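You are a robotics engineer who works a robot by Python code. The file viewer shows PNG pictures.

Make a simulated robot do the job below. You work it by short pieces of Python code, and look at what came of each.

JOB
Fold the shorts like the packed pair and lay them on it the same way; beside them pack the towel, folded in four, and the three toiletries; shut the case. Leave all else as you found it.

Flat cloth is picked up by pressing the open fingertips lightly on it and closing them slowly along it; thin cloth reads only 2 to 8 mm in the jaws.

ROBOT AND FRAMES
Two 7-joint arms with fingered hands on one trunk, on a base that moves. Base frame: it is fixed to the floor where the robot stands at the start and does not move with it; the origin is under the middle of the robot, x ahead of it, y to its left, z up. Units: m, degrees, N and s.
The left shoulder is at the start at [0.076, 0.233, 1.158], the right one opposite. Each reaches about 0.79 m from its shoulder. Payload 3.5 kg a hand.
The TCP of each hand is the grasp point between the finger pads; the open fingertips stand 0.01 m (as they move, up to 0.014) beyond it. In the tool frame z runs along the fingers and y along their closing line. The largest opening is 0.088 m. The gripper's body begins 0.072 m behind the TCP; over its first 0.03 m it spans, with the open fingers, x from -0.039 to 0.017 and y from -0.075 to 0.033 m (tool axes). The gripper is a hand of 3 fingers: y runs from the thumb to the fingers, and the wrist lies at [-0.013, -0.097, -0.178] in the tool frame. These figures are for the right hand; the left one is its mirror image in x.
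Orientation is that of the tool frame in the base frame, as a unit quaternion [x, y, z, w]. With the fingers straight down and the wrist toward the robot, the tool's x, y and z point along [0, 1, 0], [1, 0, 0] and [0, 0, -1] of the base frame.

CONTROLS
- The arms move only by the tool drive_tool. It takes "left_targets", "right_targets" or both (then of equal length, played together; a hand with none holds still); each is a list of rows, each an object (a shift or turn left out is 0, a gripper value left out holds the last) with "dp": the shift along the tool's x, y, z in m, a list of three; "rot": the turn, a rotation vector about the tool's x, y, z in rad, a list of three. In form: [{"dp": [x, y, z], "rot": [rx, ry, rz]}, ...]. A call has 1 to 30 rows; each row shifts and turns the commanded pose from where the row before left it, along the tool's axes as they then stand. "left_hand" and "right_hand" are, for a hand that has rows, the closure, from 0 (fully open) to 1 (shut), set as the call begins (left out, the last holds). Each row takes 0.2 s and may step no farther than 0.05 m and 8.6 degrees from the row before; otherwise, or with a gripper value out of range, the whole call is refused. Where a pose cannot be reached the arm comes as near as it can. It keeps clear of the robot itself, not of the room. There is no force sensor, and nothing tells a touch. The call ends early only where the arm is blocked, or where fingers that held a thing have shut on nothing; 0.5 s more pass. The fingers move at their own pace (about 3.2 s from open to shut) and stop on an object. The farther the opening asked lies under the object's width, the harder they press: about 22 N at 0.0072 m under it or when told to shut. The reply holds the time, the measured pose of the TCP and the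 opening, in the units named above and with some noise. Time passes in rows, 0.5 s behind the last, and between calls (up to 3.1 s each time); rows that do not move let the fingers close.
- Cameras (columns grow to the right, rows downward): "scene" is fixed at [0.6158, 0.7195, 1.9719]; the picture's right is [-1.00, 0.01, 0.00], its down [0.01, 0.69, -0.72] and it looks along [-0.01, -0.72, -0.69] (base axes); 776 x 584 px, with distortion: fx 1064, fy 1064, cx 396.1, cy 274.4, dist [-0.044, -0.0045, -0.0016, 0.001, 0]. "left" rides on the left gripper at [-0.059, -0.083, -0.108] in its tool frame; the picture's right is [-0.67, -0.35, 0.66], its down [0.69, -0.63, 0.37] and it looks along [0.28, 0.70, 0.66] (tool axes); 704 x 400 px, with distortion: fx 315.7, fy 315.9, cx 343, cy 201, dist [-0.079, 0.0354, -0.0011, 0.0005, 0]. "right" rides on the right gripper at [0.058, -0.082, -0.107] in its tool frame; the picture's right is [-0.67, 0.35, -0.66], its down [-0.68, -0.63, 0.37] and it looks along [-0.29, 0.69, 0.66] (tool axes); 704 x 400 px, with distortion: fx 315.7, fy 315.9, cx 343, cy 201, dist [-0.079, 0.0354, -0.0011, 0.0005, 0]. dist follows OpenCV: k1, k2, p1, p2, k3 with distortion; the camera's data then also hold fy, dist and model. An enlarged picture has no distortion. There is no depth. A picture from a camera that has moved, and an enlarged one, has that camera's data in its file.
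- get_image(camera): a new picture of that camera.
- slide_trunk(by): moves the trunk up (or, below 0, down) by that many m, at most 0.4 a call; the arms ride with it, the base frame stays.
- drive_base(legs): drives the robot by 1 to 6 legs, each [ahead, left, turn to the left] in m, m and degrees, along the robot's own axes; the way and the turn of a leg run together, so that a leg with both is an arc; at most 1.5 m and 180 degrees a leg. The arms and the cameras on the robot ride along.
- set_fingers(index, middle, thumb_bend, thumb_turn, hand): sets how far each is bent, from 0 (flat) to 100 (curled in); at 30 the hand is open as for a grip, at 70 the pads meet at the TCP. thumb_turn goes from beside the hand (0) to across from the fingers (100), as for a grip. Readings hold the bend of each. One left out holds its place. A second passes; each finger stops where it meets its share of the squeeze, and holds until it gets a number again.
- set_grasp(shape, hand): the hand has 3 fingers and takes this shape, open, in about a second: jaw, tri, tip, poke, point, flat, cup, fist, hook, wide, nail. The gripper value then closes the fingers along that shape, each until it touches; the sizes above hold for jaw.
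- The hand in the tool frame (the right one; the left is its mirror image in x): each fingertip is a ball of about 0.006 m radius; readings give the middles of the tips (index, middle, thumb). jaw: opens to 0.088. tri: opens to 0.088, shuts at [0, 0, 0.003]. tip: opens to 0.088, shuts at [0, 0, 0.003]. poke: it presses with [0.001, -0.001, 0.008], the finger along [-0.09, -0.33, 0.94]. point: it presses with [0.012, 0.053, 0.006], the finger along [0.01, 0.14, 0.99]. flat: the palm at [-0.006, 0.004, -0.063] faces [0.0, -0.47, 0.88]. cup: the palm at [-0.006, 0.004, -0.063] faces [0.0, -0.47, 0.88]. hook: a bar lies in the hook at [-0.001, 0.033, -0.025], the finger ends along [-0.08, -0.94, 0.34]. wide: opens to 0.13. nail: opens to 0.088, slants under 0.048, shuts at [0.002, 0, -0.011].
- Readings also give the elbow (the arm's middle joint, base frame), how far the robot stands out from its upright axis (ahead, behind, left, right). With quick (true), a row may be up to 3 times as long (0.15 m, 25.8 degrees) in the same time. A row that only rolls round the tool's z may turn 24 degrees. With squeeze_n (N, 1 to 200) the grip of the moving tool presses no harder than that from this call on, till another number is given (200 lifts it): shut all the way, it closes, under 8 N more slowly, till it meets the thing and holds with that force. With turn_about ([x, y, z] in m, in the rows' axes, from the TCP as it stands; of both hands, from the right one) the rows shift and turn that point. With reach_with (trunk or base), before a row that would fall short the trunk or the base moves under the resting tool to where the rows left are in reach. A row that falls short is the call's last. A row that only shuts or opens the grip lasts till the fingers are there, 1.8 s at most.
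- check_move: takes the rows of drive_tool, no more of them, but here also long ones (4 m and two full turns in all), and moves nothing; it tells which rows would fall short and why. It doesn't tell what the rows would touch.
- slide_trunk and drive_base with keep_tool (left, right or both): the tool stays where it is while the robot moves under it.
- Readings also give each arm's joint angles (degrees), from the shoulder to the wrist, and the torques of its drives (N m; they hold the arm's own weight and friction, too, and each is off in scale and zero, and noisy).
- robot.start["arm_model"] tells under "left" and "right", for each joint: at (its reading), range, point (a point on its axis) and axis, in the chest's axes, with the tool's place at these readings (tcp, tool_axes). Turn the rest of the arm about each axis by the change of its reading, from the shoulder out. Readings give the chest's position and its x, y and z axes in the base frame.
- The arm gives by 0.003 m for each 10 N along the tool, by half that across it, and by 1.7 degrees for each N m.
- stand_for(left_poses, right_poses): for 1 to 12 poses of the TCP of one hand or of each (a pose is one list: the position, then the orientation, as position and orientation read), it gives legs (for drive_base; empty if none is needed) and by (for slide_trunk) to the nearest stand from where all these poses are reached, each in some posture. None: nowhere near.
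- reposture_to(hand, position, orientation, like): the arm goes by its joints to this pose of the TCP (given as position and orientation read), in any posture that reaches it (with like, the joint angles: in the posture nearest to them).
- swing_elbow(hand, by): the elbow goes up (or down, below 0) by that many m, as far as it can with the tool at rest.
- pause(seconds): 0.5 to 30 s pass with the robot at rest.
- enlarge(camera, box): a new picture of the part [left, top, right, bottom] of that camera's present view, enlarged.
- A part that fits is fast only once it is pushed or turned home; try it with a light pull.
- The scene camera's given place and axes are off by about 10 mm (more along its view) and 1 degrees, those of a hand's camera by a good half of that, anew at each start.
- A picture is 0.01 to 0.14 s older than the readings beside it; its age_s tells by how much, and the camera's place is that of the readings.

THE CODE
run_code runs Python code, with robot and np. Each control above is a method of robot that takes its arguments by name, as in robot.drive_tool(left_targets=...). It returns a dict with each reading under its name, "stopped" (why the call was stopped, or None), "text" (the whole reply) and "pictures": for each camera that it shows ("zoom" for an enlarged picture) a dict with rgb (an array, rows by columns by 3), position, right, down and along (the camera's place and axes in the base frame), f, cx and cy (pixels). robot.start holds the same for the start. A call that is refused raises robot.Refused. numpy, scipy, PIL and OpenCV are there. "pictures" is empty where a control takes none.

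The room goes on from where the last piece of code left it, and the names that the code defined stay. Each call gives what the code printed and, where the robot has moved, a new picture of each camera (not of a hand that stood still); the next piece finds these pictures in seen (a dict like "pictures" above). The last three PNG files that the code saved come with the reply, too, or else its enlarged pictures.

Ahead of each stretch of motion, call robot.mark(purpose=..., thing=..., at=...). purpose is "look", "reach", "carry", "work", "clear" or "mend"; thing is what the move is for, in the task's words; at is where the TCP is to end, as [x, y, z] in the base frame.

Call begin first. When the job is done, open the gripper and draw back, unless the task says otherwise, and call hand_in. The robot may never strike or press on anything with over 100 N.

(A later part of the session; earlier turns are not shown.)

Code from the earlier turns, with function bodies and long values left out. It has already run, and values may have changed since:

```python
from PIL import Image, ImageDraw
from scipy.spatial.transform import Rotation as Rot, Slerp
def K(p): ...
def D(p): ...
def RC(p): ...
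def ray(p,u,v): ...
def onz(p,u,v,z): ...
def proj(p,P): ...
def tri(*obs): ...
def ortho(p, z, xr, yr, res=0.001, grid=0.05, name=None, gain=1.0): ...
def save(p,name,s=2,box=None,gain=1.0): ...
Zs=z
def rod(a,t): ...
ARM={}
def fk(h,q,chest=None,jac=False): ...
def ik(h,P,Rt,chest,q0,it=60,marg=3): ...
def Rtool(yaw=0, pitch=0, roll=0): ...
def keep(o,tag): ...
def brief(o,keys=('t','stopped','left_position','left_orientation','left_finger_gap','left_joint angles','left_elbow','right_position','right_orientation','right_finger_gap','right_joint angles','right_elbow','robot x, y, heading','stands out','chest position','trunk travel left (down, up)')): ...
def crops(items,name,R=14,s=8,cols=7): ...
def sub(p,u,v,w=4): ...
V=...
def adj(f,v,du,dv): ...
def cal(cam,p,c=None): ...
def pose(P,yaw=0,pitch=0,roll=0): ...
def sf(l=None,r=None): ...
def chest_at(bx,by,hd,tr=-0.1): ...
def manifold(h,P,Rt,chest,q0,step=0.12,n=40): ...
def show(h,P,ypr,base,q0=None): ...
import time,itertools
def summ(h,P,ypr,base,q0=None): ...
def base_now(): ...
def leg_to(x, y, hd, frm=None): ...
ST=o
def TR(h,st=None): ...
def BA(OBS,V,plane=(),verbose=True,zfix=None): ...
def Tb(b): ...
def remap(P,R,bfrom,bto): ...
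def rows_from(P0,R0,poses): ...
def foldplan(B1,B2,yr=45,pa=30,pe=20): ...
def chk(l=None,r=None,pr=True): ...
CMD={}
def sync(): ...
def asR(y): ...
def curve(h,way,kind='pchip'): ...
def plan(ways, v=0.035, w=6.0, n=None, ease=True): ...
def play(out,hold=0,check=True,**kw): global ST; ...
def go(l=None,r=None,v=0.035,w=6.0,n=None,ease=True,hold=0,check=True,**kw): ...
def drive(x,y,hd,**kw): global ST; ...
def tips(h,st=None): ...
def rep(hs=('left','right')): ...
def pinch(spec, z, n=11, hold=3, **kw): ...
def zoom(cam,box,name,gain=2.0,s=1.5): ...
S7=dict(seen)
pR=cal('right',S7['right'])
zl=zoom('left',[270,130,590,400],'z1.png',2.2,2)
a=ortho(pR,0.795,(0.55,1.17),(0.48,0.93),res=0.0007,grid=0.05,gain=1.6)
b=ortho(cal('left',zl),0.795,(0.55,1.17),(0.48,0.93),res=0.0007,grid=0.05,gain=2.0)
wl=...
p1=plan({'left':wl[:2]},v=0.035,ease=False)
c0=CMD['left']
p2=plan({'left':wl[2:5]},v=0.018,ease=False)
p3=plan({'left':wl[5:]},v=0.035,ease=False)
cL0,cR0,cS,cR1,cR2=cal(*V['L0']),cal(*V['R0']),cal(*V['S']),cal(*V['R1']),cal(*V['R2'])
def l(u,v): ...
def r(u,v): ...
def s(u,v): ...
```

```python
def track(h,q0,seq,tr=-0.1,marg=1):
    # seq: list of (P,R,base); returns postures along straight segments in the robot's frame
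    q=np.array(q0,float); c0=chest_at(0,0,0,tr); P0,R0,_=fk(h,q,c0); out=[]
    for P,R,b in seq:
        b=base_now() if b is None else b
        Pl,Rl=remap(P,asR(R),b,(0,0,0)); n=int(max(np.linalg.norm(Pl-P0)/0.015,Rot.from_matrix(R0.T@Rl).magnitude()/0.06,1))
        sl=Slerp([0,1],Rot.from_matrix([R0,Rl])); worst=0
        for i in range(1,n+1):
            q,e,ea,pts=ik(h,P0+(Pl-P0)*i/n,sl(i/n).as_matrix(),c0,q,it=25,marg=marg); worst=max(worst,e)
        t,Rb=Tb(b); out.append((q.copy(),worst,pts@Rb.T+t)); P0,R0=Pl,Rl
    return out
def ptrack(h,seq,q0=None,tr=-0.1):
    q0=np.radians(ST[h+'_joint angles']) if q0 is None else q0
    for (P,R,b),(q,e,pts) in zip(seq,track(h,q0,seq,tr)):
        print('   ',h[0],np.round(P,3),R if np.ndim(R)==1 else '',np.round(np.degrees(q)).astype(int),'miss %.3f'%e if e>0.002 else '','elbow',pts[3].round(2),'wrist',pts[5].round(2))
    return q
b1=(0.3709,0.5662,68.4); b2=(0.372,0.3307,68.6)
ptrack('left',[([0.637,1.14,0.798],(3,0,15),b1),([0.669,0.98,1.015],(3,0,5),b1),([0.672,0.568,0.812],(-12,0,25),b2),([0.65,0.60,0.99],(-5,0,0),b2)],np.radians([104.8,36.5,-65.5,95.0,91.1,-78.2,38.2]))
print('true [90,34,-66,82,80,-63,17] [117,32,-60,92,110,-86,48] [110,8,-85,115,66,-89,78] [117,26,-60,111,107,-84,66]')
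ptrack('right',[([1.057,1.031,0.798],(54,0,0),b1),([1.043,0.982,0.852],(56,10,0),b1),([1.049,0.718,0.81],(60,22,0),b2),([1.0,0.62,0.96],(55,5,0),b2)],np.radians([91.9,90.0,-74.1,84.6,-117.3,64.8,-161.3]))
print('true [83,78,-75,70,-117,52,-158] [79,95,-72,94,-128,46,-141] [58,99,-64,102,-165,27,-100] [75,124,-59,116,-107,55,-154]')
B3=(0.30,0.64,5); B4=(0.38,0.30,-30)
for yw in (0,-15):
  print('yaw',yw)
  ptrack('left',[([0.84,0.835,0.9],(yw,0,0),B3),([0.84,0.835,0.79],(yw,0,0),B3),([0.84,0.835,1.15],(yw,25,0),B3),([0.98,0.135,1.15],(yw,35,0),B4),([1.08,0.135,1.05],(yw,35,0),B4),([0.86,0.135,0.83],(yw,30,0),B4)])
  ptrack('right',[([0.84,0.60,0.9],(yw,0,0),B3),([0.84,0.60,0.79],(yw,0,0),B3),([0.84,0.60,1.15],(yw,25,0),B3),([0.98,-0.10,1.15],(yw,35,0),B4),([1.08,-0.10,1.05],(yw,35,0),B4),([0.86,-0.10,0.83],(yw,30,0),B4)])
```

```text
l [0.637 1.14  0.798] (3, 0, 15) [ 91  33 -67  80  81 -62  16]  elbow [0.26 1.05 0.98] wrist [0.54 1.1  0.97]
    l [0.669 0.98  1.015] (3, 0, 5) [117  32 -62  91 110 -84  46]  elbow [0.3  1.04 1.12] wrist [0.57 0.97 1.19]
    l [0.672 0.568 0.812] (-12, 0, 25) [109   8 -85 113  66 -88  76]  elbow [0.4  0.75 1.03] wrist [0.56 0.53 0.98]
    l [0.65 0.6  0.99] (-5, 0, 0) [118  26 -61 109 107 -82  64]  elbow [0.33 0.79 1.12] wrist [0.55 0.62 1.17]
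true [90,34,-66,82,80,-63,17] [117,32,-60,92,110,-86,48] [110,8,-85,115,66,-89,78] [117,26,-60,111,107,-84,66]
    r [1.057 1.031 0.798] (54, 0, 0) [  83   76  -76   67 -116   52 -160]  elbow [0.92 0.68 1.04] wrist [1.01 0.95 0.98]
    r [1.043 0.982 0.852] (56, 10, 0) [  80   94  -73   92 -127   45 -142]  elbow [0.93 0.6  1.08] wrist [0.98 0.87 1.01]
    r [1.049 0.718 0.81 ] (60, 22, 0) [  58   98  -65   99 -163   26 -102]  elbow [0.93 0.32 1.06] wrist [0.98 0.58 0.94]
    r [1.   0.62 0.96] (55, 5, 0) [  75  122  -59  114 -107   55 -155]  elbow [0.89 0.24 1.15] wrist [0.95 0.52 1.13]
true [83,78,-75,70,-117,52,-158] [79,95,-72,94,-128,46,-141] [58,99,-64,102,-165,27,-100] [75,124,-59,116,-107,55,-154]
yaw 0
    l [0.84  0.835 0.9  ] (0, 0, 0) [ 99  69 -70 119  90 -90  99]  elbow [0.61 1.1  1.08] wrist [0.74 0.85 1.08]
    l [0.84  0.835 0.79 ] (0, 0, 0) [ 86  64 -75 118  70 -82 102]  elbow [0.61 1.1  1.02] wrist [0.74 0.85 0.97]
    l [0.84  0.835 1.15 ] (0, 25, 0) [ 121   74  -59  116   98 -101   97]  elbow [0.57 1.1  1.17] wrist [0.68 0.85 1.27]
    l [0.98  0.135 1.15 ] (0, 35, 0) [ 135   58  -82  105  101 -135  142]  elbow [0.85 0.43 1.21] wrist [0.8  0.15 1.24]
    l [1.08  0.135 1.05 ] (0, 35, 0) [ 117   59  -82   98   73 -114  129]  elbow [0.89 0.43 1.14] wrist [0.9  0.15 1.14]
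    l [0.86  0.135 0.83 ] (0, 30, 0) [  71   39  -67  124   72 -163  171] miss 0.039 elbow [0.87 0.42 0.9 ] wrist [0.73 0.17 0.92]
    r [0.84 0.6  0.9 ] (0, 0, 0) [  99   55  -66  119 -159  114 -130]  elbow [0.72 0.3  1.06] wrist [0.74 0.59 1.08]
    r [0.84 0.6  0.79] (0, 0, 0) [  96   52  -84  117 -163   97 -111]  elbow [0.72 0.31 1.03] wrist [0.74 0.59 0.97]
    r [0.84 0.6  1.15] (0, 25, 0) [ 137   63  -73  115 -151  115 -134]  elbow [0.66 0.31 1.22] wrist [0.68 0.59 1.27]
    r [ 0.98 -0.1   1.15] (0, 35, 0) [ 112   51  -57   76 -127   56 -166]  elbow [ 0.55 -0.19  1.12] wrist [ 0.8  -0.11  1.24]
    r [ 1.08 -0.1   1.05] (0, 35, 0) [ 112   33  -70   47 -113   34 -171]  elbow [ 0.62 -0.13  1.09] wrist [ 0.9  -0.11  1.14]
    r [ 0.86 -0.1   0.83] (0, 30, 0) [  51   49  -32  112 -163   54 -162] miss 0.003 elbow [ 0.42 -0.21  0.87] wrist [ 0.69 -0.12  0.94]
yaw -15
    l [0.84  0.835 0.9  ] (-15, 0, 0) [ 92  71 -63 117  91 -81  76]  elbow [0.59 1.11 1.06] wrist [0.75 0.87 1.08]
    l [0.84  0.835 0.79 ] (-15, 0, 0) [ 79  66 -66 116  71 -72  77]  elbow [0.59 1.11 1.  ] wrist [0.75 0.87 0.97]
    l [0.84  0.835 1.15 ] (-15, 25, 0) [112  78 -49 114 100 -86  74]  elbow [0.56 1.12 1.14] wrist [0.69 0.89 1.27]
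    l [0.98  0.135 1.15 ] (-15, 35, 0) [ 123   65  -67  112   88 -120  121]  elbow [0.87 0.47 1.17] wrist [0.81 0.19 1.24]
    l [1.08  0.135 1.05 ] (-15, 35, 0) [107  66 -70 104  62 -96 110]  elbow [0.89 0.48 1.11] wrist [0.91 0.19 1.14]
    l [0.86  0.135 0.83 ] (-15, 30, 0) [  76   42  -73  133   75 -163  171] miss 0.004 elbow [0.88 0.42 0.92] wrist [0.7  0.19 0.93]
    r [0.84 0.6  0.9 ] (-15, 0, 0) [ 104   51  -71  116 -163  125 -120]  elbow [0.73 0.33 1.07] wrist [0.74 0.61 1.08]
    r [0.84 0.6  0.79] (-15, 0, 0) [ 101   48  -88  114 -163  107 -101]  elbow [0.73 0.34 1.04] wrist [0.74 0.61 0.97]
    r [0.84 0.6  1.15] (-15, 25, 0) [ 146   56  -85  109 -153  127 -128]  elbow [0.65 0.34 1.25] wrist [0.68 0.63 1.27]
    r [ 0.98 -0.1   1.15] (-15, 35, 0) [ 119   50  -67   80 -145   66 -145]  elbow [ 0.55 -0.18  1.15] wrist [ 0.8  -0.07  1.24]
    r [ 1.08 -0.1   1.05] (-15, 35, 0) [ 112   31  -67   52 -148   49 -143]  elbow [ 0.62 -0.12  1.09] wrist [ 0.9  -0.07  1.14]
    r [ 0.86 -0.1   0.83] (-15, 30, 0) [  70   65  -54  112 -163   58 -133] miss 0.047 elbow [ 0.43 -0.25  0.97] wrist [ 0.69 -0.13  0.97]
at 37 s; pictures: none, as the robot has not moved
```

```python
def room_clear(pts):
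    # least clearance of upper arm, forearm and wrist from walls, wardrobe, lid
    best=9
    for a,b,rad in ((pts[2],pts[3],0.06),(pts[3],pts[5],0.055)):
        for t in np.linspace(0,1,6):
            p=a+(b-a)*t; r_=0.06 if (a is pts[3] and t==0) else rad
            c=[1.175-p[1],1.225-p[0]]
            dx=max(0.31-p[0],0); dy=p[1]+0.29; c.append(np.hypot(dx,max(dy,0)) if dx>0 else dy)
            if LID:
                zz=np.clip(p[2],0.868,1.22); yl=-0.187-(zz-0.868)*0.22
                c.append(np.linalg.norm([max(0.61-p[0],0),p[1]-yl,p[2]-zz]))
            c.append(np.hypot(max(0.55-p[0],0),max(p[2]-0.78,0)))
            c.append(np.linalg.norm([max(0.61-p[0],0),max(p[1]-0.172,0),max(p[2]-0.86,0)]))
            best=min(best,min(c)-r_)
    return best
LID=True
def swung(h,q,dz,tr=-0.1):
    if dz==0: return q
    c0=chest_at(0,0,0,tr); P,R,pts=fk(h,q,c0); m=manifold(h,P,R,c0,q,step=0.05,n=40)
    return min(m,key=lambda x:abs(x[1][3][2]-pts[3][2]-dz)+0.01*np.linalg.norm(x[0]-q))[0]
def score(h,q0,seq,tr=-0.1):
    res=track(h,q0,seq,tr); rng=ARM[h]['rng']
    return max(e for _,e,_ in res),min(np.degrees(np.minimum(q-rng[:,0],rng[:,1]-q).min()) for q,_,_ in res),min(room_clear(p) for _,_,p in res)
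t0=time.time(); out=[]
B3=(0.30,0.62,5)
qL=track('left',np.radians(ST['left_joint angles']),[([0.823,0.81,0.79],(0,0,0),B3)])[-1][0]
qR=track('right',np.radians(ST['right_joint angles']),[([0.837,0.60,0.79],(0,0,0),B3)])[-1][0]
print(np.degrees(qL).round(),np.degrees(qR).round())
for bx,by,hd,pit in itertools.product([0.33,0.38],[0.14,0.2,0.26],[-10,-20,-30],[(30,10),(20,20)]):
    B4=(bx,by,hd); row=[]
    for h,q0,y,y0 in (('left',qL,0.112,0.81),('right',qR,-0.098,0.60)):
        best=None
        for dz in (0,0.06):
            seq=[([0.83,y0,1.12],(0,20,0),B3),([1.0,y,1.12],(0,pit[0],0),B4),([1.10,y,1.03],(0,pit[0],0),B4),([1.0,y,0.92],(0,np.mean(pit),0),B4),([0.89,y,0.83],(0,pit[1],0),B4),([0.82,y,0.92],(0,pit[1],0),B4)]
            e,m,c=score(h,swung(h,q0,dz),seq); row.append('%s%d: e%.3f m%2.0f c%.3f'%(h[0],dz*100,e,m,c))
    print(B4,pit,' | '.join(row))
print(time.time()-t0)
```

```text
[ 86.  64. -75. 121.  70. -85. 105.] [  98.   49.  -85.  116. -163.   98. -110.]
(0.33, 0.14, -10) (30, 10) l0: e0.000 m15 c0.040 | l6: e0.000 m15 c0.042 | r0: e0.000 m 4 c-0.136 | r6: e0.000 m 8 c-0.124
(0.33, 0.14, -10) (20, 20) l0: e0.000 m 3 c0.040 | l6: e0.000 m 6 c0.042 | r0: e0.021 m 1 c-0.121 | r6: e0.021 m 1 c-0.121
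(0.33, 0.14, -20) (30, 10) l0: e0.000 m 5 c0.040 | l6: e0.000 m 5 c0.042 | r0: e0.000 m 6 c-0.127 | r6: e0.000 m12 c-0.115
(0.33, 0.14, -20) (20, 20) l0: e0.003 m 1 c0.040 | l6: e0.003 m 1 c0.042 | r0: e0.018 m 1 c-0.099 | r6: e0.018 m 1 c-0.099
(0.33, 0.14, -30) (30, 10) l0: e0.018 m 1 c0.040 | l6: e0.013 m 1 c0.042 | r0: e0.022 m 1 c-0.050 | r6: e0.022 m 1 c-0.050
(0.33, 0.14, -30) (20, 20) l0: e0.039 m 1 c0.040 | l6: e0.027 m 1 c0.042 | r0: e0.041 m 1 c-0.079 | r6: e0.041 m 1 c-0.079
(0.33, 0.2, -10) (30, 10) l0: e0.000 m15 c0.040 | l6: e0.000 m19 c0.042 | r0: e0.000 m10 c-0.100 | r6: e0.000 m12 c-0.091
(0.33, 0.2, -10) (20, 20) l0: e0.000 m 4 c0.040 | l6: e0.000 m 7 c0.042 | r0: e0.014 m 1 c-0.107 | r6: e0.014 m 1 c-0.107
(0.33, 0.2, -20) (30, 10) l0: e0.000 m 6 c0.040 | l6: e0.000 m11 c0.042 | r0: e0.000 m 3 c-0.096 | r6: e0.000 m 9 c-0.084
(0.33, 0.2, -20) (20, 20) l0: e0.001 m 2 c0.040 | l6: e0.001 m 2 c0.042 | r0: e0.014 m 1 c-0.097 | r6: e0.014 m 1 c-0.097
(0.33, 0.2, -30) (30, 10) l0: e0.000 m 1 c0.040 | l6: e0.000 m 3 c0.042 | r0: e0.025 m 1 c-0.032 | r6: e0.025 m 1 c-0.032
(0.33, 0.2, -30) (20, 20) l0: e0.021 m 1 c0.040 | l6: e0.021 m 1 c0.042 | r0: e0.043 m 1 c-0.056 | r6: e0.043 m 1 c-0.056
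(0.33, 0.26, -10) (30, 10) l0: e0.000 m17 c0.040 | l6: e0.000 m21 c0.042 | r0: e0.000 m 7 c-0.051 | r6: e0.000 m16 c-0.044
(0.33, 0.26, -10) (20, 20) l0: e0.000 m 7 c0.040 | l6: e0.000 m11 c0.042 | r0: e0.006 m 1 c-0.054 | r6: e0.006 m 1 c-0.054
(0.33, 0.26, -20) (30, 10) l0: e0.000 m 7 c0.040 | l6: e0.000 m12 c0.042 | r0: e0.005 m 1 c-0.023 | r6: e0.005 m 1 c-0.023
(0.33, 0.26, -20) (20, 20) l0: e0.000 m 1 c0.040 | l6: e0.000 m 1 c0.042 | r0: e0.021 m 1 c-0.046 | r6: e0.021 m 1 c-0.046
(0.33, 0.26, -30) (30, 10) l0: e0.000 m 1 c0.040 | l6: e0.000 m 4 c0.042 | r0: e0.032 m 1 c-0.002 | r6: e0.032 m 1 c-0.002
(0.33, 0.26, -30) (20, 20) l0: e0.006 m 1 c0.040 | l6: e0.006 m 1 c0.042 | r0: e0.049 m 1 c-0.026 | r6: e0.049 m 1 c-0.026
(0.38, 0.14, -10) (30, 10) l0: e0.000 m 3 c0.040 | l6: e0.000 m 7 c0.042 | r0: e0.000 m 1 c-0.149 | r6: e0.000 m 1 c-0.115
(0.38, 0.14, -10) (20, 20) l0: e0.009 m 1 c0.040 | l6: e0.009 m 1 c0.042 | r0: e0.028 m 1 c-0.133 | r6: e0.028 m 1 c-0.133
(0.38, 0.14, -20) (30, 10) l0: e0.007 m 1 c0.040 | l6: e0.007 m 1 c0.042 | r0: e0.000 m 1 c-0.142 | r6: e0.000 m 6 c-0.128
(0.38, 0.14, -20) (20, 20) l0: e0.038 m 1 c0.040 | l6: e0.038 m 1 c0.042 | r0: e0.031 m 1 c-0.116 | r6: e0.032 m 1 c-0.116
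(0.38, 0.14, -30) (30, 10) l0: e0.048 m 1 c0.040 | l6: e0.048 m 1 c0.042 | r0: e0.000 m 4 c-0.130 | r6: e0.000 m11 c-0.116
(0.38, 0.14, -30) (20, 20) l0: e0.069 m 1 c0.037 | l6: e0.069 m 1 c0.037 | r0: e0.020 m 1 c-0.098 | r6: e0.020 m 1 c-0.098
(0.38, 0.2, -10) (30, 10) l0: e0.000 m 3 c0.040 | l6: e0.000 m 8 c0.042 | r0: e0.000 m 2 c-0.108 | r6: e0.000 m 2 c-0.100
(0.38, 0.2, -10) (20, 20) l0: e0.003 m 1 c0.040 | l6: e0.003 m 1 c0.042 | r0: e0.024 m 1 c-0.109 | r6: e0.024 m 1 c-0.109
(0.38, 0.2, -20) (30, 10) l0: e0.000 m 1 c0.040 | l6: e0.000 m 1 c0.042 | r0: e0.000 m 7 c-0.109 | r6: e0.000 m10 c-0.098
(0.38, 0.2, -20) (20, 20) l0: e0.039 m 1 c0.040 | l6: e0.039 m 1 c0.041 | r0: e0.019 m 1 c-0.113 | r6: e0.019 m 1 c-0.113
(0.38, 0.2, -30) (30, 10) l0: e0.005 m 1 c0.040 | l6: e0.005 m 1 c0.042 | r0: e0.000 m 6 c-0.098 | r6: e0.000 m13 c-0.087
(0.38, 0.2, -30) (20, 20) l0: e0.060 m 1 c0.038 | l6: e0.060 m 1 c0.038 | r0: e0.014 m 1 c-0.098 | r6: e0.014 m 1 c-0.098
(0.38, 0.26, -10) (30, 10) l0: e0.000 m 6 c0.040 | l6: e0.000 m12 c0.042 | r0: e0.000 m 7 c-0.053 | r6: e0.000 m 7 c-0.049
(0.38, 0.26, -10) (20, 20) l0: e0.000 m 1 c0.040 | l6: e0.000 m 1 c0.042 | r0: e0.001 m 1 c-0.057 | r6: e0.001 m 1 c-0.057
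(0.38, 0.26, -20) (30, 10) l0: e0.000 m 1 c0.040 | l6: e0.000 m 3 c0.042 | r0: e0.000 m10 c-0.063 | r6: e0.000 m15 c-0.053
(0.38, 0.26, -20) (20, 20) l0: e0.038 m 1 c0.040 | l6: e0.038 m 1 c0.041 | r0: e0.001 m 1 c-0.070 | r6: e0.001 m 1 c-0.070
(0.38, 0.26, -30) (30, 10) l0: e0.000 m 1 c0.040 | l6: e0.000 m 1 c0.042 | r0: e0.002 m 1 c-0.020 | r6: e0.002 m 1 c-0.020
(0.38, 0.26, -30) (20, 20) l0: e0.060 m 1 c0.036 | l6: e0.060 m 1 c0.036 | r0: e0.018 m 1 c-0.049 | r6: e0.018 m 1 c-0.049
15.95221996307373
at 37 s; pictures: none, as the robot has not moved
```

```python
for bx,by,hd,pit in itertools.product([0.36,0.40],[0.32,0.37,0.42],[0,-10,-20,-30],[(35,5)]):
    B4=(bx,by,hd); row=[]
    for h,q0,y,y0 in (('left',qL,0.112,0.81),('right',qR,-0.098,0.60)):
        for dz,yw in ((0.06,0),(0.06,-10)):
            seq=[([0.83,y0,1.12],(0,20,0),B3),([1.0,y,1.12],(yw,pit[0],0),B4),([1.10,y,1.03],(yw,pit[0],0),B4),([1.0,y,0.92],(yw,np.mean(pit),0),B4),([0.89,y,0.83],(yw,pit[1],0),B4),([0.85,y,0.92],(yw,pit[1],0),B4)]
            e,m,c=score(h,swung(h,q0,dz),seq); row.append('%s%d: e%.3f m%2.0f c%.3f'%(h[0],yw,e,m,c))
    print(B4,pit,' | '.join(row))
```

```text
(0.36, 0.32, 0) (35, 5) l0: e0.077 m 1 c0.042 | l-10: e0.012 m 4 c0.042 | r0: e0.000 m13 c0.005 | r-10: e0.000 m18 c0.006
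(0.36, 0.32, -10) (35, 5) l0: e0.000 m26 c0.042 | l-10: e0.000 m26 c0.042 | r0: e0.000 m18 c-0.002 | r-10: e0.000 m21 c0.002
(0.36, 0.32, -20) (35, 5) l0: e0.000 m21 c0.042 | l-10: e0.000 m26 c0.042 | r0: e0.000 m 3 c0.001 | r-10: e0.000 m21 c0.004
(0.36, 0.32, -30) (35, 5) l0: e0.000 m13 c0.042 | l-10: e0.000 m23 c0.042 | r0: e0.017 m 1 c0.027 | r-10: e0.004 m 1 c0.042
(0.36, 0.37, 0) (35, 5) l0: e0.056 m 1 c0.042 | l-10: e0.073 m 1 c0.042 | r0: e0.000 m 1 c0.040 | r-10: e0.000 m16 c0.048
(0.36, 0.37, -10) (35, 5) l0: e0.061 m 1 c0.042 | l-10: e0.001 m 9 c0.042 | r0: e0.002 m 1 c0.035 | r-10: e0.000 m21 c0.039
(0.36, 0.37, -20) (35, 5) l0: e0.000 m25 c0.042 | l-10: e0.000 m26 c0.042 | r0: e0.012 m 1 c0.038 | r-10: e0.000 m16 c0.039
(0.36, 0.37, -30) (35, 5) l0: e0.000 m17 c0.042 | l-10: e0.000 m26 c0.042 | r0: e0.029 m 1 c0.047 | r-10: e0.017 m 1 c0.064
(0.36, 0.42, 0) (35, 5) l0: e0.123 m 1 c0.042 | l-10: e0.085 m 1 c0.042 | r0: e0.014 m 1 c0.055 | r-10: e0.000 m 5 c0.070
(0.36, 0.42, -10) (35, 5) l0: e0.050 m 1 c0.042 | l-10: e0.048 m 1 c0.042 | r0: e0.013 m 1 c0.051 | r-10: e0.000 m10 c0.069
(0.36, 0.42, -20) (35, 5) l0: e0.054 m 1 c0.042 | l-10: e0.000 m26 c0.042 | r0: e0.024 m 1 c0.054 | r-10: e0.007 m 1 c0.070
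(0.36, 0.42, -30) (35, 5) l0: e0.000 m21 c0.042 | l-10: e0.000 m26 c0.042 | r0: e0.044 m 1 c0.054 | r-10: e0.031 m 1 c0.070
(0.4, 0.32, 0) (35, 5) l0: e0.000 m10 c0.042 | l-10: e0.000 m25 c0.042 | r0: e0.000 m11 c-0.005 | r-10: e0.000 m11 c-0.006
(0.4, 0.32, -10) (35, 5) l0: e0.000 m23 c0.042 | l-10: e0.000 m26 c0.042 | r0: e0.000 m18 c-0.012 | r-10: e0.000 m16 c-0.011
(0.4, 0.32, -20) (35, 5) l0: e0.000 m14 c0.042 | l-10: e0.000 m23 c0.042 | r0: e0.000 m21 c-0.009 | r-10: e0.000 m21 c-0.007
(0.4, 0.32, -30) (35, 5) l0: e0.000 m 6 c0.042 | l-10: e0.000 m15 c0.042 | r0: e0.000 m 1 c0.008 | r-10: e0.000 m21 c0.003
(0.4, 0.37, 0) (35, 5) l0: e0.032 m 4 c0.042 | l-10: e0.018 m11 c0.042 | r0: e0.000 m 1 c0.038 | r-10: e0.000 m14 c0.042
(0.4, 0.37, -10) (35, 5) l0: e0.000 m21 c0.042 | l-10: e0.000 m26 c0.042 | r0: e0.000 m 5 c0.029 | r-10: e0.000 m21 c0.034
(0.4, 0.37, -20) (35, 5) l0: e0.000 m19 c0.042 | l-10: e0.000 m26 c0.042 | r0: e0.000 m 1 c0.026 | r-10: e0.000 m21 c0.031
(0.4, 0.37, -30) (35, 5) l0: e0.000 m10 c0.042 | l-10: e0.000 m19 c0.042 | r0: e0.013 m 1 c0.039 | r-10: e0.000 m13 c0.037
(0.4, 0.42, 0) (35, 5) l0: e0.103 m 1 c0.042 | l-10: e0.076 m 1 c0.042 | r0: e0.020 m 1 c0.053 | r-10: e0.000 m 2 c0.070
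(0.4, 0.42, -10) (35, 5) l0: e0.029 m11 c0.042 | l-10: e0.071 m 1 c0.042 | r0: e0.009 m 1 c0.050 | r-10: e0.000 m10 c0.067
(0.4, 0.42, -20) (35, 5) l0: e0.000 m24 c0.042 | l-10: e0.000 m26 c0.042 | r0: e0.012 m 1 c0.050 | r-10: e0.000 m13 c0.061
(0.4, 0.42, -30) (35, 5) l0: e0.000 m15 c0.042 | l-10: e0.000 m24 c0.042 | r0: e0.024 m 1 c0.054 | r-10: e0.009 m 1 c0.070
at 37 s; pictures: none, as the robot has not moved
```

```python
B4=(0.37,0.38,-20)
for B3 in [(0.30,0.60,0),(0.26,0.60,0),(0.30,0.60,-8),(0.27,0.62,-8),(0.30,0.56,5)]:
    sl=[(p,y,B3) for p,y in wl[:6]]+[([0.81,0.80,0.92],(-10,0,0),B3),([0.823,0.81,0.79],(-10,0,0),B3),([0.83,0.81,1.12],(-10,20,0),B3),([1.0,0.112,1.12],(-10,35,0),B4),([1.10,0.112,1.03],(-10,35,0),B4),([0.89,0.112,0.83],(-10,5,0),B4)]
    sr=[([0.8,0.30,0.97],(-5,0,0),B3),([0.83,0.58,0.92],(-10,0,0),B3),([0.837,0.595,0.79],(-10,0,0),B3),([0.84,0.595,1.12],(-10,20,0),B3),([1.0,-0.10,1.12],(-10,35,0),B4),([1.10,-0.10,1.03],(-10,35,0),B4),([0.9,-0.10,0.83],(-10,5,0),B4)]
    print(B3,np.round(score('left',np.radians(ST['left_joint angles']),sl),3),np.round(score('right',np.radians(ST['right_joint angles']),sr),3))
    chk(sl); chk(None,sr)
ptrack('left',sl); ptrack('right',sr);
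```

```text
(0.3, 0.6, 0) [0.    7.872 0.032] [0.    1.    0.031]
    ok
    ['right: row 2, 3, 4, 5 (row 2: the arm would meet the other arm; short by 0.137 m and 3.0 degrees']
(0.26, 0.6, 0) [ 0.    15.85   0.044] [0.   1.   0.03]
    ok
    ['right: row 4, 5 (row 4: the arm would meet the other arm; short by 0.143 m and 9.0 degrees']
(0.3, 0.6, -8) [ 0.     1.297 -0.06 ] [0.   1.   0.03]
    ok
    ['right: row 2, 3, 4, 5, 6 (row 2: the arm would meet the other arm; short by 0.049 m and 1.0 degrees']
(0.27, 0.62, -8) [0.    7.752 0.032] [0.    1.    0.029]
    ok
    ['right: row 4, 5 (row 4: the arm would meet the other arm; short by 0.209 m and 12.0 degrees']
(0.3, 0.56, 5) [0.    9.16  0.053] [0.    1.    0.031]
    ok
    ['right: row 2, 3, 4, 5 (row 2: the arm would meet the other arm; short by 0.156 m and 2.0 degrees']
    l [0.76 0.68 0.87] (10, 0, -8) [ 106   61  -81  135   87 -100  141]  elbow [0.64 0.98 1.09] wrist [0.66 0.7  1.04]
    l [0.785 0.675 0.803] (14, 0, -10) [ 97  55 -85 128  74 -97 144]  elbow [0.65 0.97 1.04] wrist [0.68 0.69 0.98]
    l [0.792 0.63  0.799] (14, 0, -10) [  99   46  -85  122   76 -100  148]  elbow [0.67 0.93 1.03] wrist [0.69 0.65 0.97]
    l [0.802 0.57  0.799] (14, 0, -10) [ 102   35  -85  113   79 -102  150]  elbow [0.69 0.87 1.03] wrist [0.7  0.59 0.97]
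    l [0.81  0.525 0.802] (14, 0, -10) [ 104   26  -84  104   81 -103  150]  elbow [0.7  0.83 1.03] wrist [0.71 0.54 0.97]
    l [0.79 0.52 0.86] (10, 0, -5) [ 113   27  -82  106   94 -109  147]  elbow [0.7  0.82 1.08] wrist [0.69 0.53 1.04]
    l [0.81 0.8  0.92] (-10, 0, 0) [ 93  82 -62 124  95 -81  78]  elbow [0.55 1.06 1.09] wrist [0.72 0.83 1.1 ]
    l [0.823 0.81  0.79 ] (-10, 0, 0) [ 77  76 -67 121  70 -68  78]  elbow [0.56 1.06 1.02] wrist [0.73 0.84 0.97]
    l [0.83 0.81 1.12] (-10, 20, 0) [109  87 -51 117 104 -85  72]  elbow [0.53 1.06 1.14] wrist [0.68 0.85 1.25]
    l [1.    0.112 1.12 ] (-10, 35, 0) [ 126   28  -73   73   71 -106  113]  elbow [0.82 0.44 1.15] wrist [0.82 0.16 1.21]
    l [1.1   0.112 1.03 ] (-10, 35, 0) [117  25 -79  56  55 -81 102]  elbow [0.83 0.43 1.1 ] wrist [0.92 0.16 1.12]
    l [0.89  0.112 0.83 ] (-10, 5, 0) [ 105   21  -79   85   82 -110  134]  elbow [0.83 0.43 1.03] wrist [0.78 0.14 1.  ]
    r [0.8  0.3  0.97] (-5, 0, 0) [  81  102  -43  132 -128   94 -141]  elbow [0.54 0.06 1.12] wrist [0.7  0.3  1.15]
    r [0.83 0.58 0.92] (-10, 0, 0) [ 108   42  -70  110 -163  128 -124]  elbow [0.74 0.3  1.08] wrist [0.73 0.58 1.1 ]
    r [0.837 0.595 0.79 ] (-10, 0, 0) [ 103   36  -86  105 -163  108 -104]  elbow [0.74 0.32 1.03] wrist [0.74 0.6  0.97]
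    r [0.84  0.595 1.12 ] (-10, 20, 0) [ 141   44  -81  100 -152  124 -127]  elbow [0.67 0.32 1.24] wrist [0.69 0.61 1.25]
    r [ 1.   -0.1   1.12] (-10, 35, 0) [ 108   68  -63   78 -132   53 -157]  elbow [ 0.55 -0.13  1.11] wrist [ 0.82 -0.08  1.21]
    r [ 1.1  -0.1   1.03] (-10, 35, 0) [ 104   47  -63   48 -128   37 -164]  elbow [ 0.64 -0.07  1.07] wrist [ 0.92 -0.08  1.12]
    r [ 0.9  -0.1   0.83] (-10, 5, 0) [  86   74  -72   94 -130   54 -152]  elbow [ 0.51 -0.16  1.04] wrist [ 0.79 -0.09  1.  ]
at 37 s; pictures: scene
```

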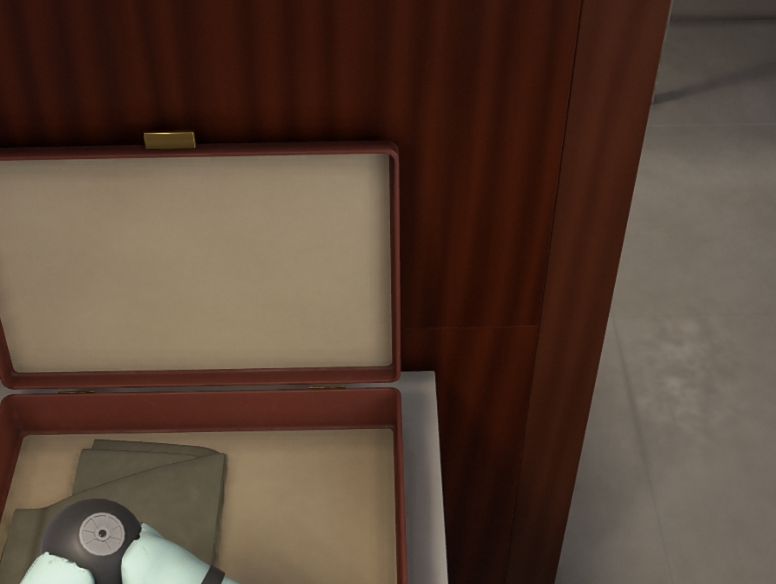

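```python
def chain(h,parts):
    c0=CMD[h]; res=[]
    for way,v,ease in parts:
        p=plan({h:way},v=v,ease=ease,w=7)[h]; res+=p; CMD[h]=p[-1]
    CMD[h]=c0; return res
def pad(out):
    N=max(len(v) for v in out.values())
    return {h:v+[v[-1]]*(N-len(v)) for h,v in out.items()}
robot.mark(purpose='reach',thing='shorts',at=[0.785,0.675,0.803])
B3=(0.26,0.60,0)
drive(*B3)
pa=plan({'left':[([0.72,0.62,0.94],(-10,0,-4)),([0.775,0.675,0.87],(12,0,-8))],'right':[([0.78,0.2,0.98],(-10,3,0)),([0.80,0.30,1.0],(-10,0,0))]},v=0.04,w=7.5)
o=play(pa,left_hand=0.0,right_hand=0.0)
```

```text
base [0.2678, 0.6018, -1.4] stopped None L [0.6122, 0.4358, 0.9899] 0.061 [0.684, 0.802, 1.114] R [0.7525, 0.1149, 0.9604] 0.0617 [0.353, 0.09, 1.158]
left at [0.7754 0.6758 0.8705] err mm [0.4 0.8 0.5] deg 0.2 gap 0.0875 q [110.6, 59.6, -85.5, 127.8, 88.9, -98.6, 143.7] elbow [0.65, 0.974, 1.107]
right at [0.7991 0.2993 0.9998] err mm [-0.9 -0.7 -0.2] deg 0.0 gap 0.0835 q [90.8, 89.6, -46.9, 117.8, -135.2, 104.1, -152.2] elbow [0.511, 0.1, 1.102]
["left joints allow a turn about the tool's z of: [170.0, -80.0]", "right joints allow a turn about the tool's z of: [320.0, -20.0]"]
at 44 s; pictures: scene, right, left
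```

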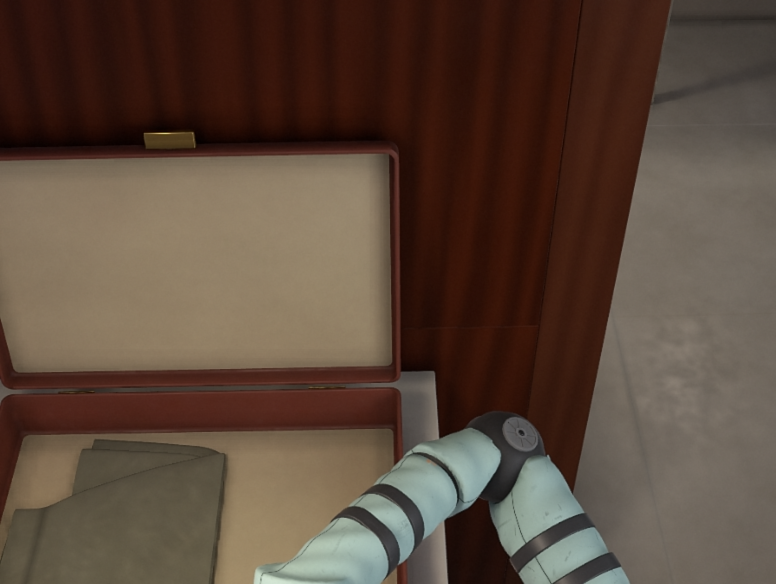

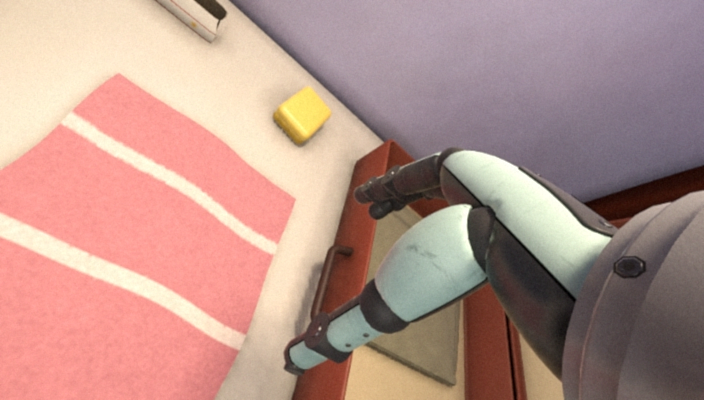

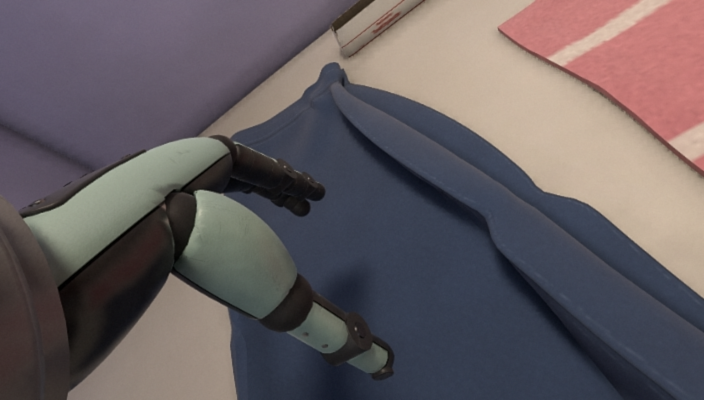

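```python
S8=dict(seen); p8=cal('left',S8['left']); czl=cal('left',zl)
print('notch upper',tri((p8,487,215),(czl,571/2,250/2)),tri((p8,497,247),(czl,582/2,284/2)))
print('notch lower',tri((p8,543,192),(czl,646/2,193/2)))
print('towel far left',onz(p8,497,29,0.782))
```

```text
notch upper (array([0.7986, 0.6041, 0.8063]), [0.0001, 0.0001]) (array([0.7742, 0.6078, 0.8158]), [0.0007, 0.0007])
notch lower (array([0.8082, 0.5667, 0.784 ]), [0.0004, 0.0004])
towel far left [0.9817 0.5083 0.782 ]
at 44 s; pictures: none, as the robot has not moved
```

```python
robot.mark(purpose='work',thing='shorts',at=[0.805,0.525,0.803])
path=chain('left',[([([0.782,0.668,0.815],(14,0,-10)),([0.786,0.648,0.802],(14,0,-10))],0.028,False),
                   ([([0.796,0.58,0.801],(14,0,-10)),([0.806,0.52,0.803],(14,0,-10))],0.016,False),
                   ([([0.80,0.515,0.86],(10,0,-5)),([0.77,0.66,0.97],(0,0,0))],0.035,True)])
o=play({'left':path})
```

```text
left at [0.7706 0.6601 0.9708] err mm [0.6 0.1 0.8] deg 0.3 gap 0.0875 q [119.7, 59.1, -75.2, 121.9, 108.6, -107.2, 125.9] elbow [0.642, 0.96, 1.151]
["left joints allow a turn about the tool's z of: [130.0, -80.0]"]
at 49 s; pictures: scene, left
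```

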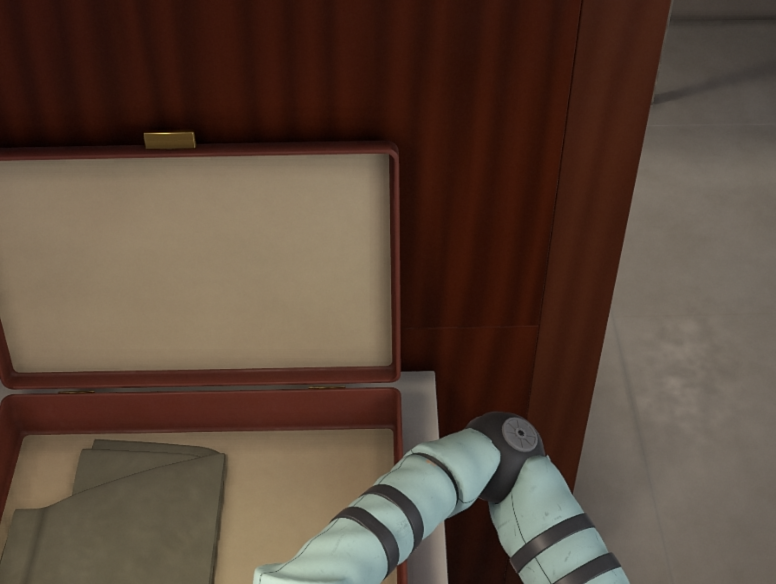

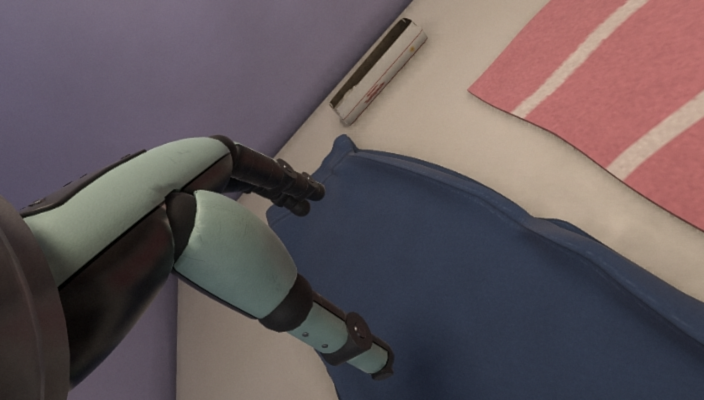

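```python
S9=dict(seen)
robot.mark(purpose='reach',thing='shorts',at=[0.823,0.81,0.79])
o=go([([0.80,0.80,0.92],(-10,0,0))],[([0.81,0.585,0.92],(-10,0,0))],v=0.04)
```

```text
left at [0.8008 0.8008 0.9202] err mm [0.8 0.8 0.2] deg 0.2 gap 0.0875 q [96.3, 84.7, -65.8, 126.0, 94.7, -82.6, 85.3] elbow [0.558, 1.077, 1.097]
right at [0.8089 0.5842 0.9191] err mm [-1.1 -0.8 -0.9] deg 0.2 gap 0.0835 q [117.8, 42.2, -81.0, 106.6, -147.2, 108.7, -115.1] elbow [0.666, 0.305, 1.125]
["left joints allow a turn about the tool's z of: [110.0, -100.0]", "right joints allow a turn about the tool's z of: [290.0, -60.0]"]
at 52 s; pictures: scene, right, left
```

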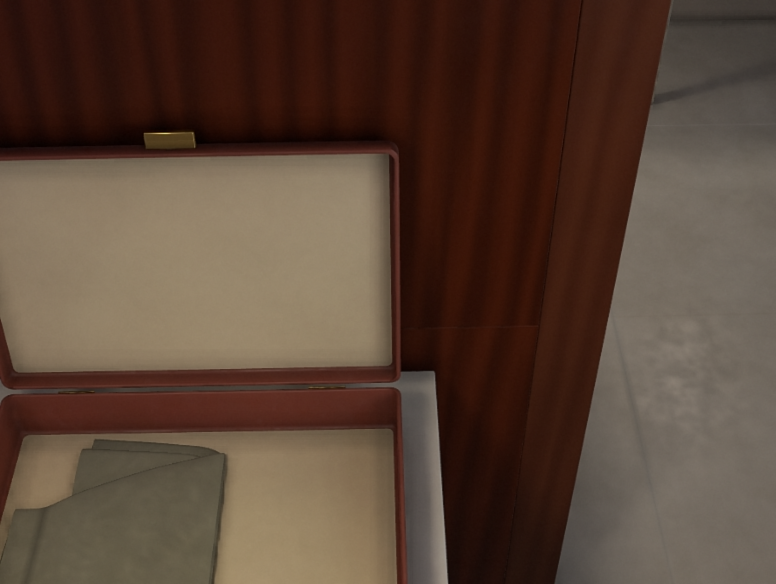

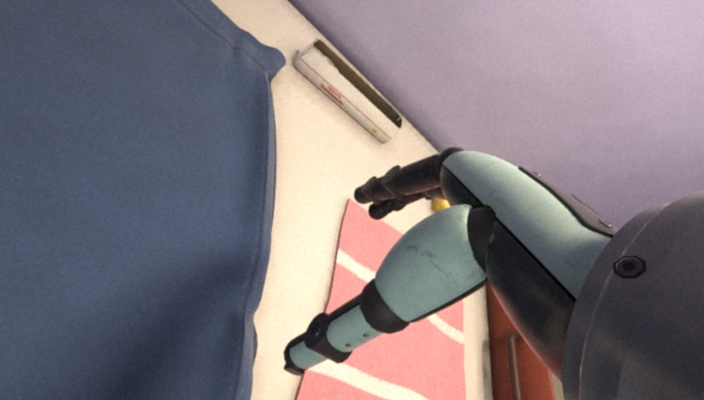

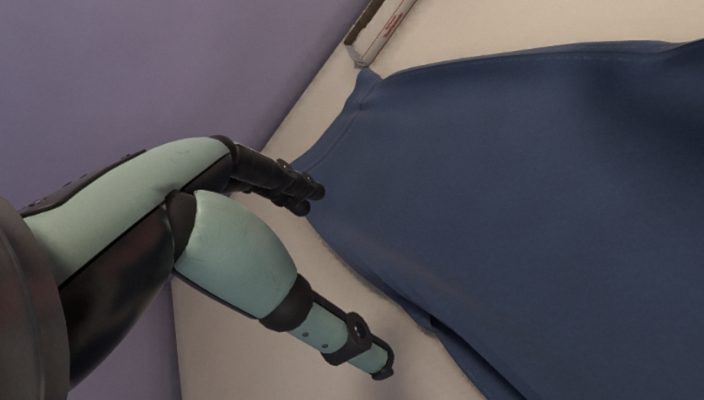

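```python
S10=dict(seen); pL=cal('left',S10['left']); pR=cal('right',S10['right']); p9=cal('left',S9['left'])
a=ortho(pL,0.787,(0.68,1.13),(0.5,0.92),res=0.0009,grid=0.05,gain=2.0)
b=ortho(pR,0.787,(0.68,1.13),(0.5,0.92),res=0.0009,grid=0.05,gain=1.5)
c=ortho(p9,0.787,(0.68,1.13),(0.5,0.92),res=0.0009,grid=0.05,gain=2.0)
Image.fromarray(np.hstack([a,b,c])).save('o.png')
zoom('left',[300,200,600,400],'z1.png',2.6,1.6); zoom('right',[160,150,340,400],'z2.png',1.8,1.6);
```

```text
at 52 s; pictures: o.png, z1.png, z2.png
```

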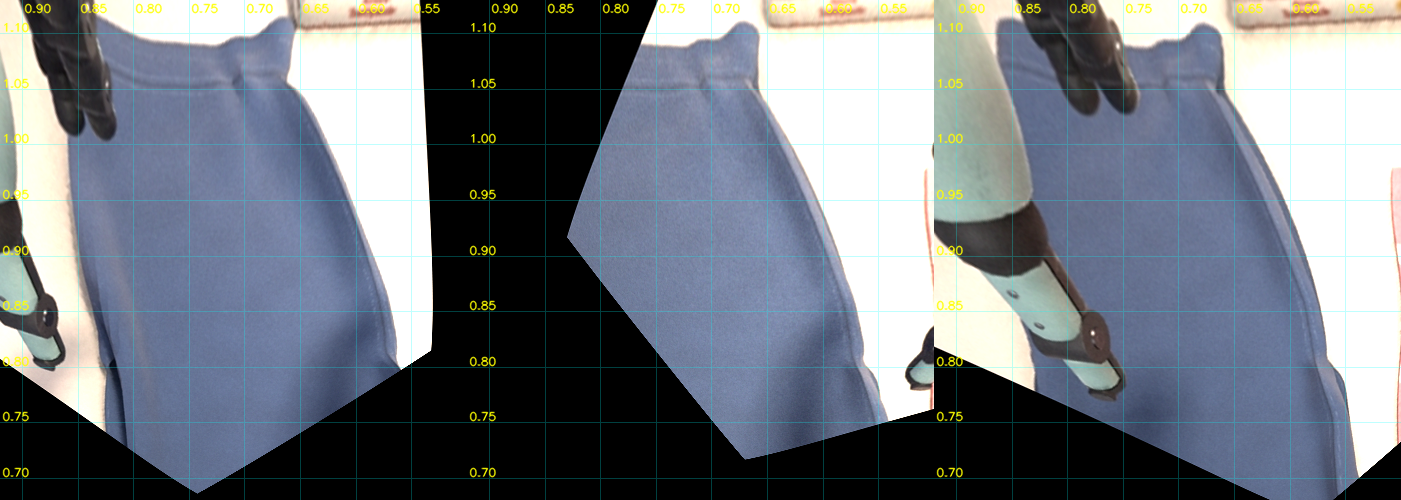

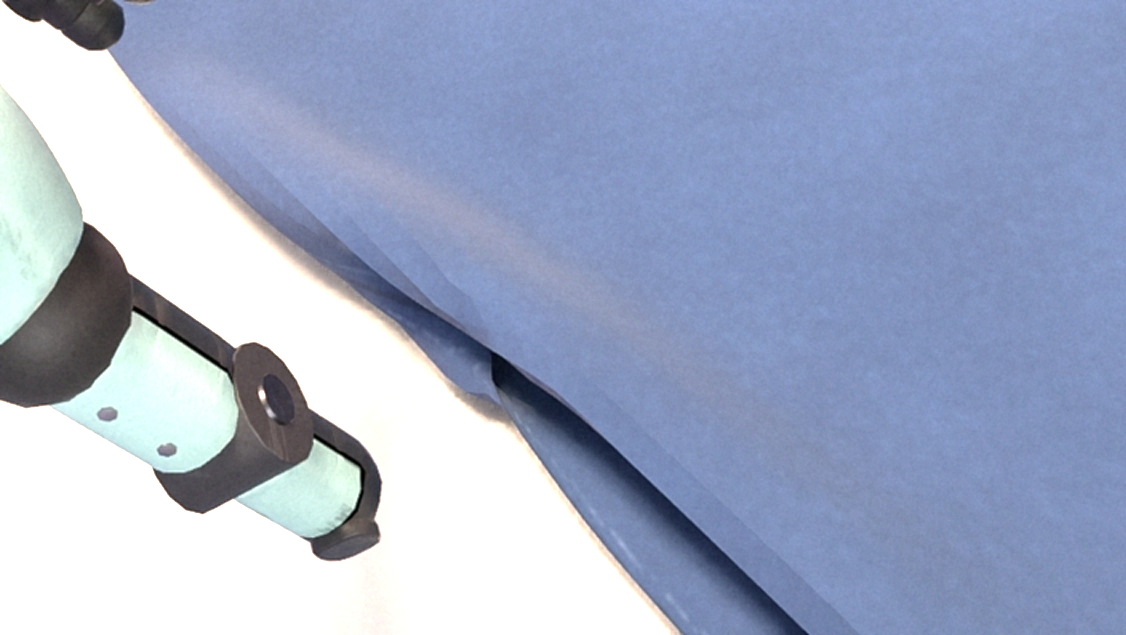

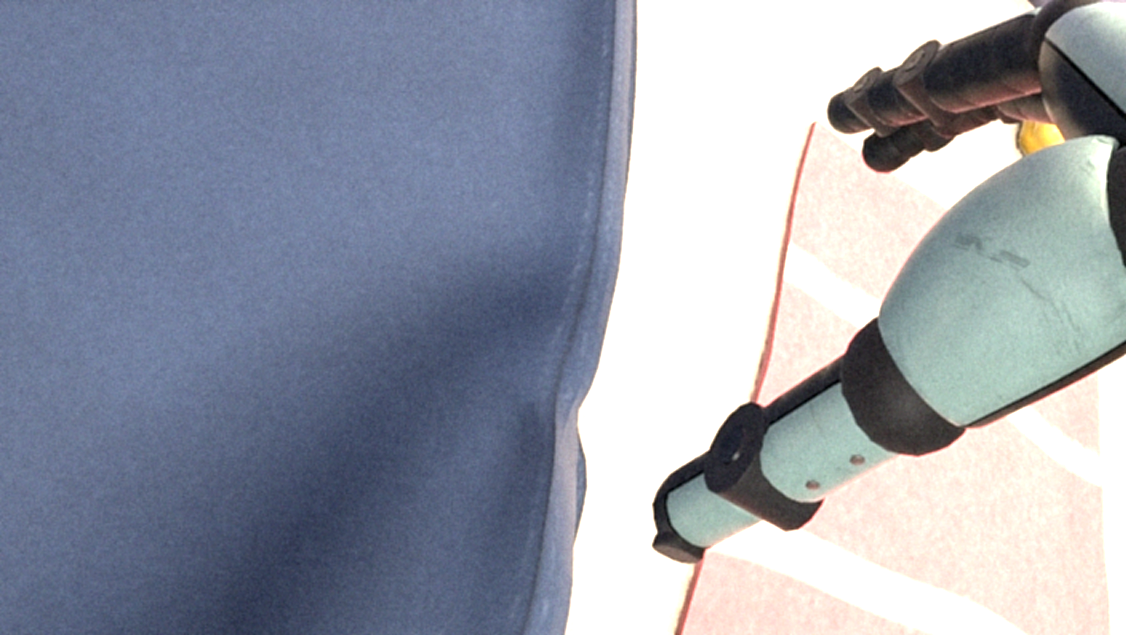

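```python
robot.mark(purpose='reach',thing='shorts',at=[0.823,0.792,0.788])
o=go([([0.821,0.792,0.83],None),([0.823,0.792,0.788],None)],[([0.835,0.598,0.83],None),([0.837,0.598,0.788],None)],v=0.022,right_hand=0.0,left_hand=0.0); rep()
if o is not None and not o['stopped']:
    robot.mark(purpose='work',thing='shorts',at=[0.823,0.792,0.789])
    o=pinch({'left':0,'right':0},0.789,n=16,hold=3); rep()
    print(ST['left_fingertips'],ST['right_fingertips'])
```

```text
left at [0.8235 0.7918 0.7916] err mm [ 0.5 -0.2  3.6] deg 0.6 gap 0.0875 q [80.5, 74.6, -70.7, 120.3, 68.7, -72.3, 88.4] elbow [0.585, 1.065, 1.026]
right at [0.8359 0.5974 0.79  ] err mm [-1.1 -0.6  2. ] deg 0.2 gap 0.0835 q [111.8, 33.1, -96.5, 97.5, -149.1, 89.6, -99.2] elbow [0.681, 0.339, 1.075]
["left joints allow a turn about the tool's z of: [140.0, -60.0]", "right joints allow a turn about the tool's z of: [100.0, -60.0]"]
   left dz mm 3.6 tips z [0.7898 0.7889 0.7898] tq [6.45, 4.33, 2.92, 0.14, 0.31, -0.07, -0.17] [30.0, 30.0, 33.0, 97.0]
   right dz mm 2.0 tips z [0.7879 0.7871 0.7877] tq [10.21, 2.74, 3.35, -0.51, 0.57, 0.09, -0.17] [30.0, 30.0, 33.0, 97.0]
left at [0.8239 0.7913 0.7933] err mm [ 0.9 -0.7  4.3] deg 0.3 gap 0.0115 q [80.9, 74.7, -70.6, 120.3, 69.4, -72.4, 88.0] elbow [0.586, 1.065, 1.027]
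right at [0.837  0.5978 0.7919] err mm [ 0.  -0.2  2.9] deg 0.3 gap 0.0194 q [112.0, 33.2, -96.4, 97.5, -148.9, 89.6, -99.4] elbow [0.681, 0.339, 1.075]
["left joints allow a turn about the tool's z of: [140.0, -60.0]", "right joints allow a turn about the tool's z of: [100.0, -60.0]"]
   left dz mm 4.3 tips z [0.7906 0.7901 0.7943] tq [6.44, 5.39, 2.0, 0.44, 0.54, -0.31, -0.19] [64.0, 67.0, 66.0, 100.0]
   right dz mm 2.9 tips z [0.7884 0.7874 0.79  ] tq [9.62, 2.27, 2.39, 0.39, 0.99, 0.41, -0.21] [68.0, 71.0, 53.0, 99.0]
[[-0.0027, 0.013, 0.0027], [0.0103, 0.0091, 0.0033], [-0.0015, -0.0034, -0.001]] [[0.0049, 0.0082, 0.0035], [-0.0097, 0.0005, 0.0045], [0.0006, -0.0345, 0.0018]]
at 58 s; pictures: scene, right, left
```

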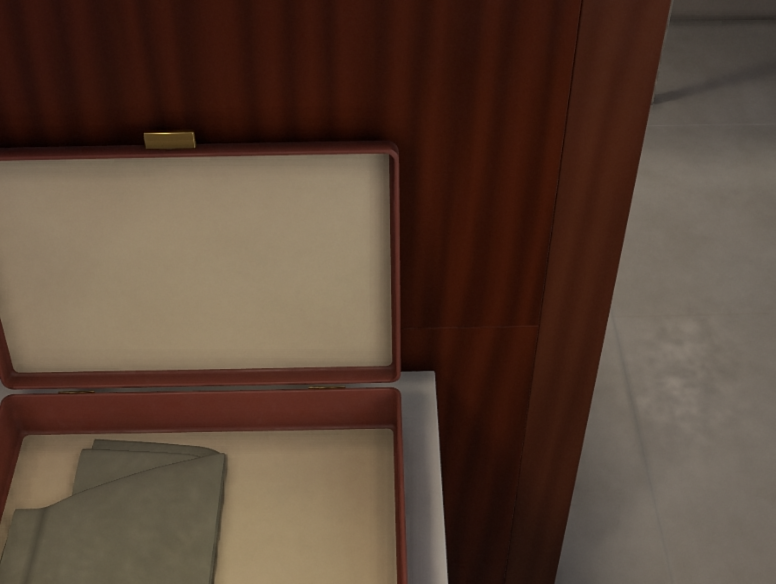

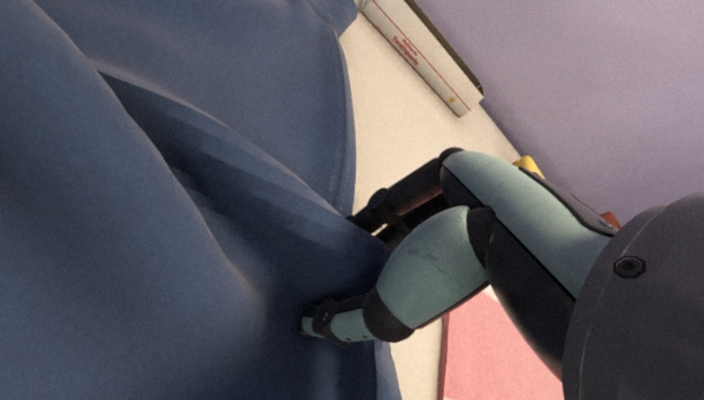

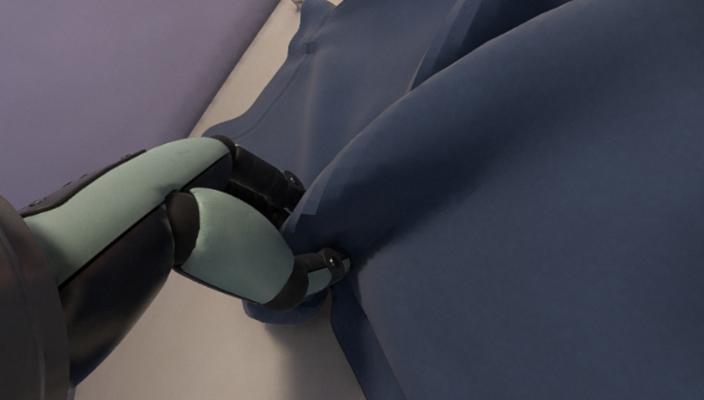

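```python
o=go([([0.823,0.792,0.7915],None)],[([0.835,0.598,0.7915],None)],n=1,hold=6,check=False,left_hand=1.0,right_hand=1.0); rep()
print(ST['left_fingertips'],ST['right_fingertips'])
```

```text
left at [0.8237 0.7921 0.7942] err mm [0.7 0.1 2.7] deg 0.2 gap 0.009 q [81.0, 74.9, -70.6, 120.5, 69.8, -72.6, 88.0] elbow [0.585, 1.065, 1.028]
right at [0.8347 0.5984 0.7925] err mm [-0.3  0.4  1. ] deg 0.2 gap 0.0 q [112.3, 33.3, -96.4, 98.1, -148.8, 90.0, -99.1] elbow [0.681, 0.339, 1.077]
["left joints allow a turn about the tool's z of: [140.0, -60.0]", "right joints allow a turn about the tool's z of: [100.0, -60.0]"]
   left dz mm 2.7 tips z [0.791  0.7905 0.794 ] tq [7.52, 5.18, 3.39, 0.53, 0.22, -0.06, -0.13] [65.0, 68.0, 67.0, 100.0]
   right dz mm 1.0 tips z [0.7907 0.7906 0.7909] tq [11.53, 3.39, 3.26, -0.63, 0.37, 0.49, -0.21] [72.0, 73.0, 58.0, 100.0]
[[-0.0048, 0.013, 0.0032], [0.0091, 0.0079, 0.0037], [-0.0037, -0.0039, 0.0002]] [[0.005, -0.0023, 0.0018], [-0.0093, -0.0047, 0.0019], [0.0, -0.0212, 0.0015]]
at 63 s; pictures: scene, right
```

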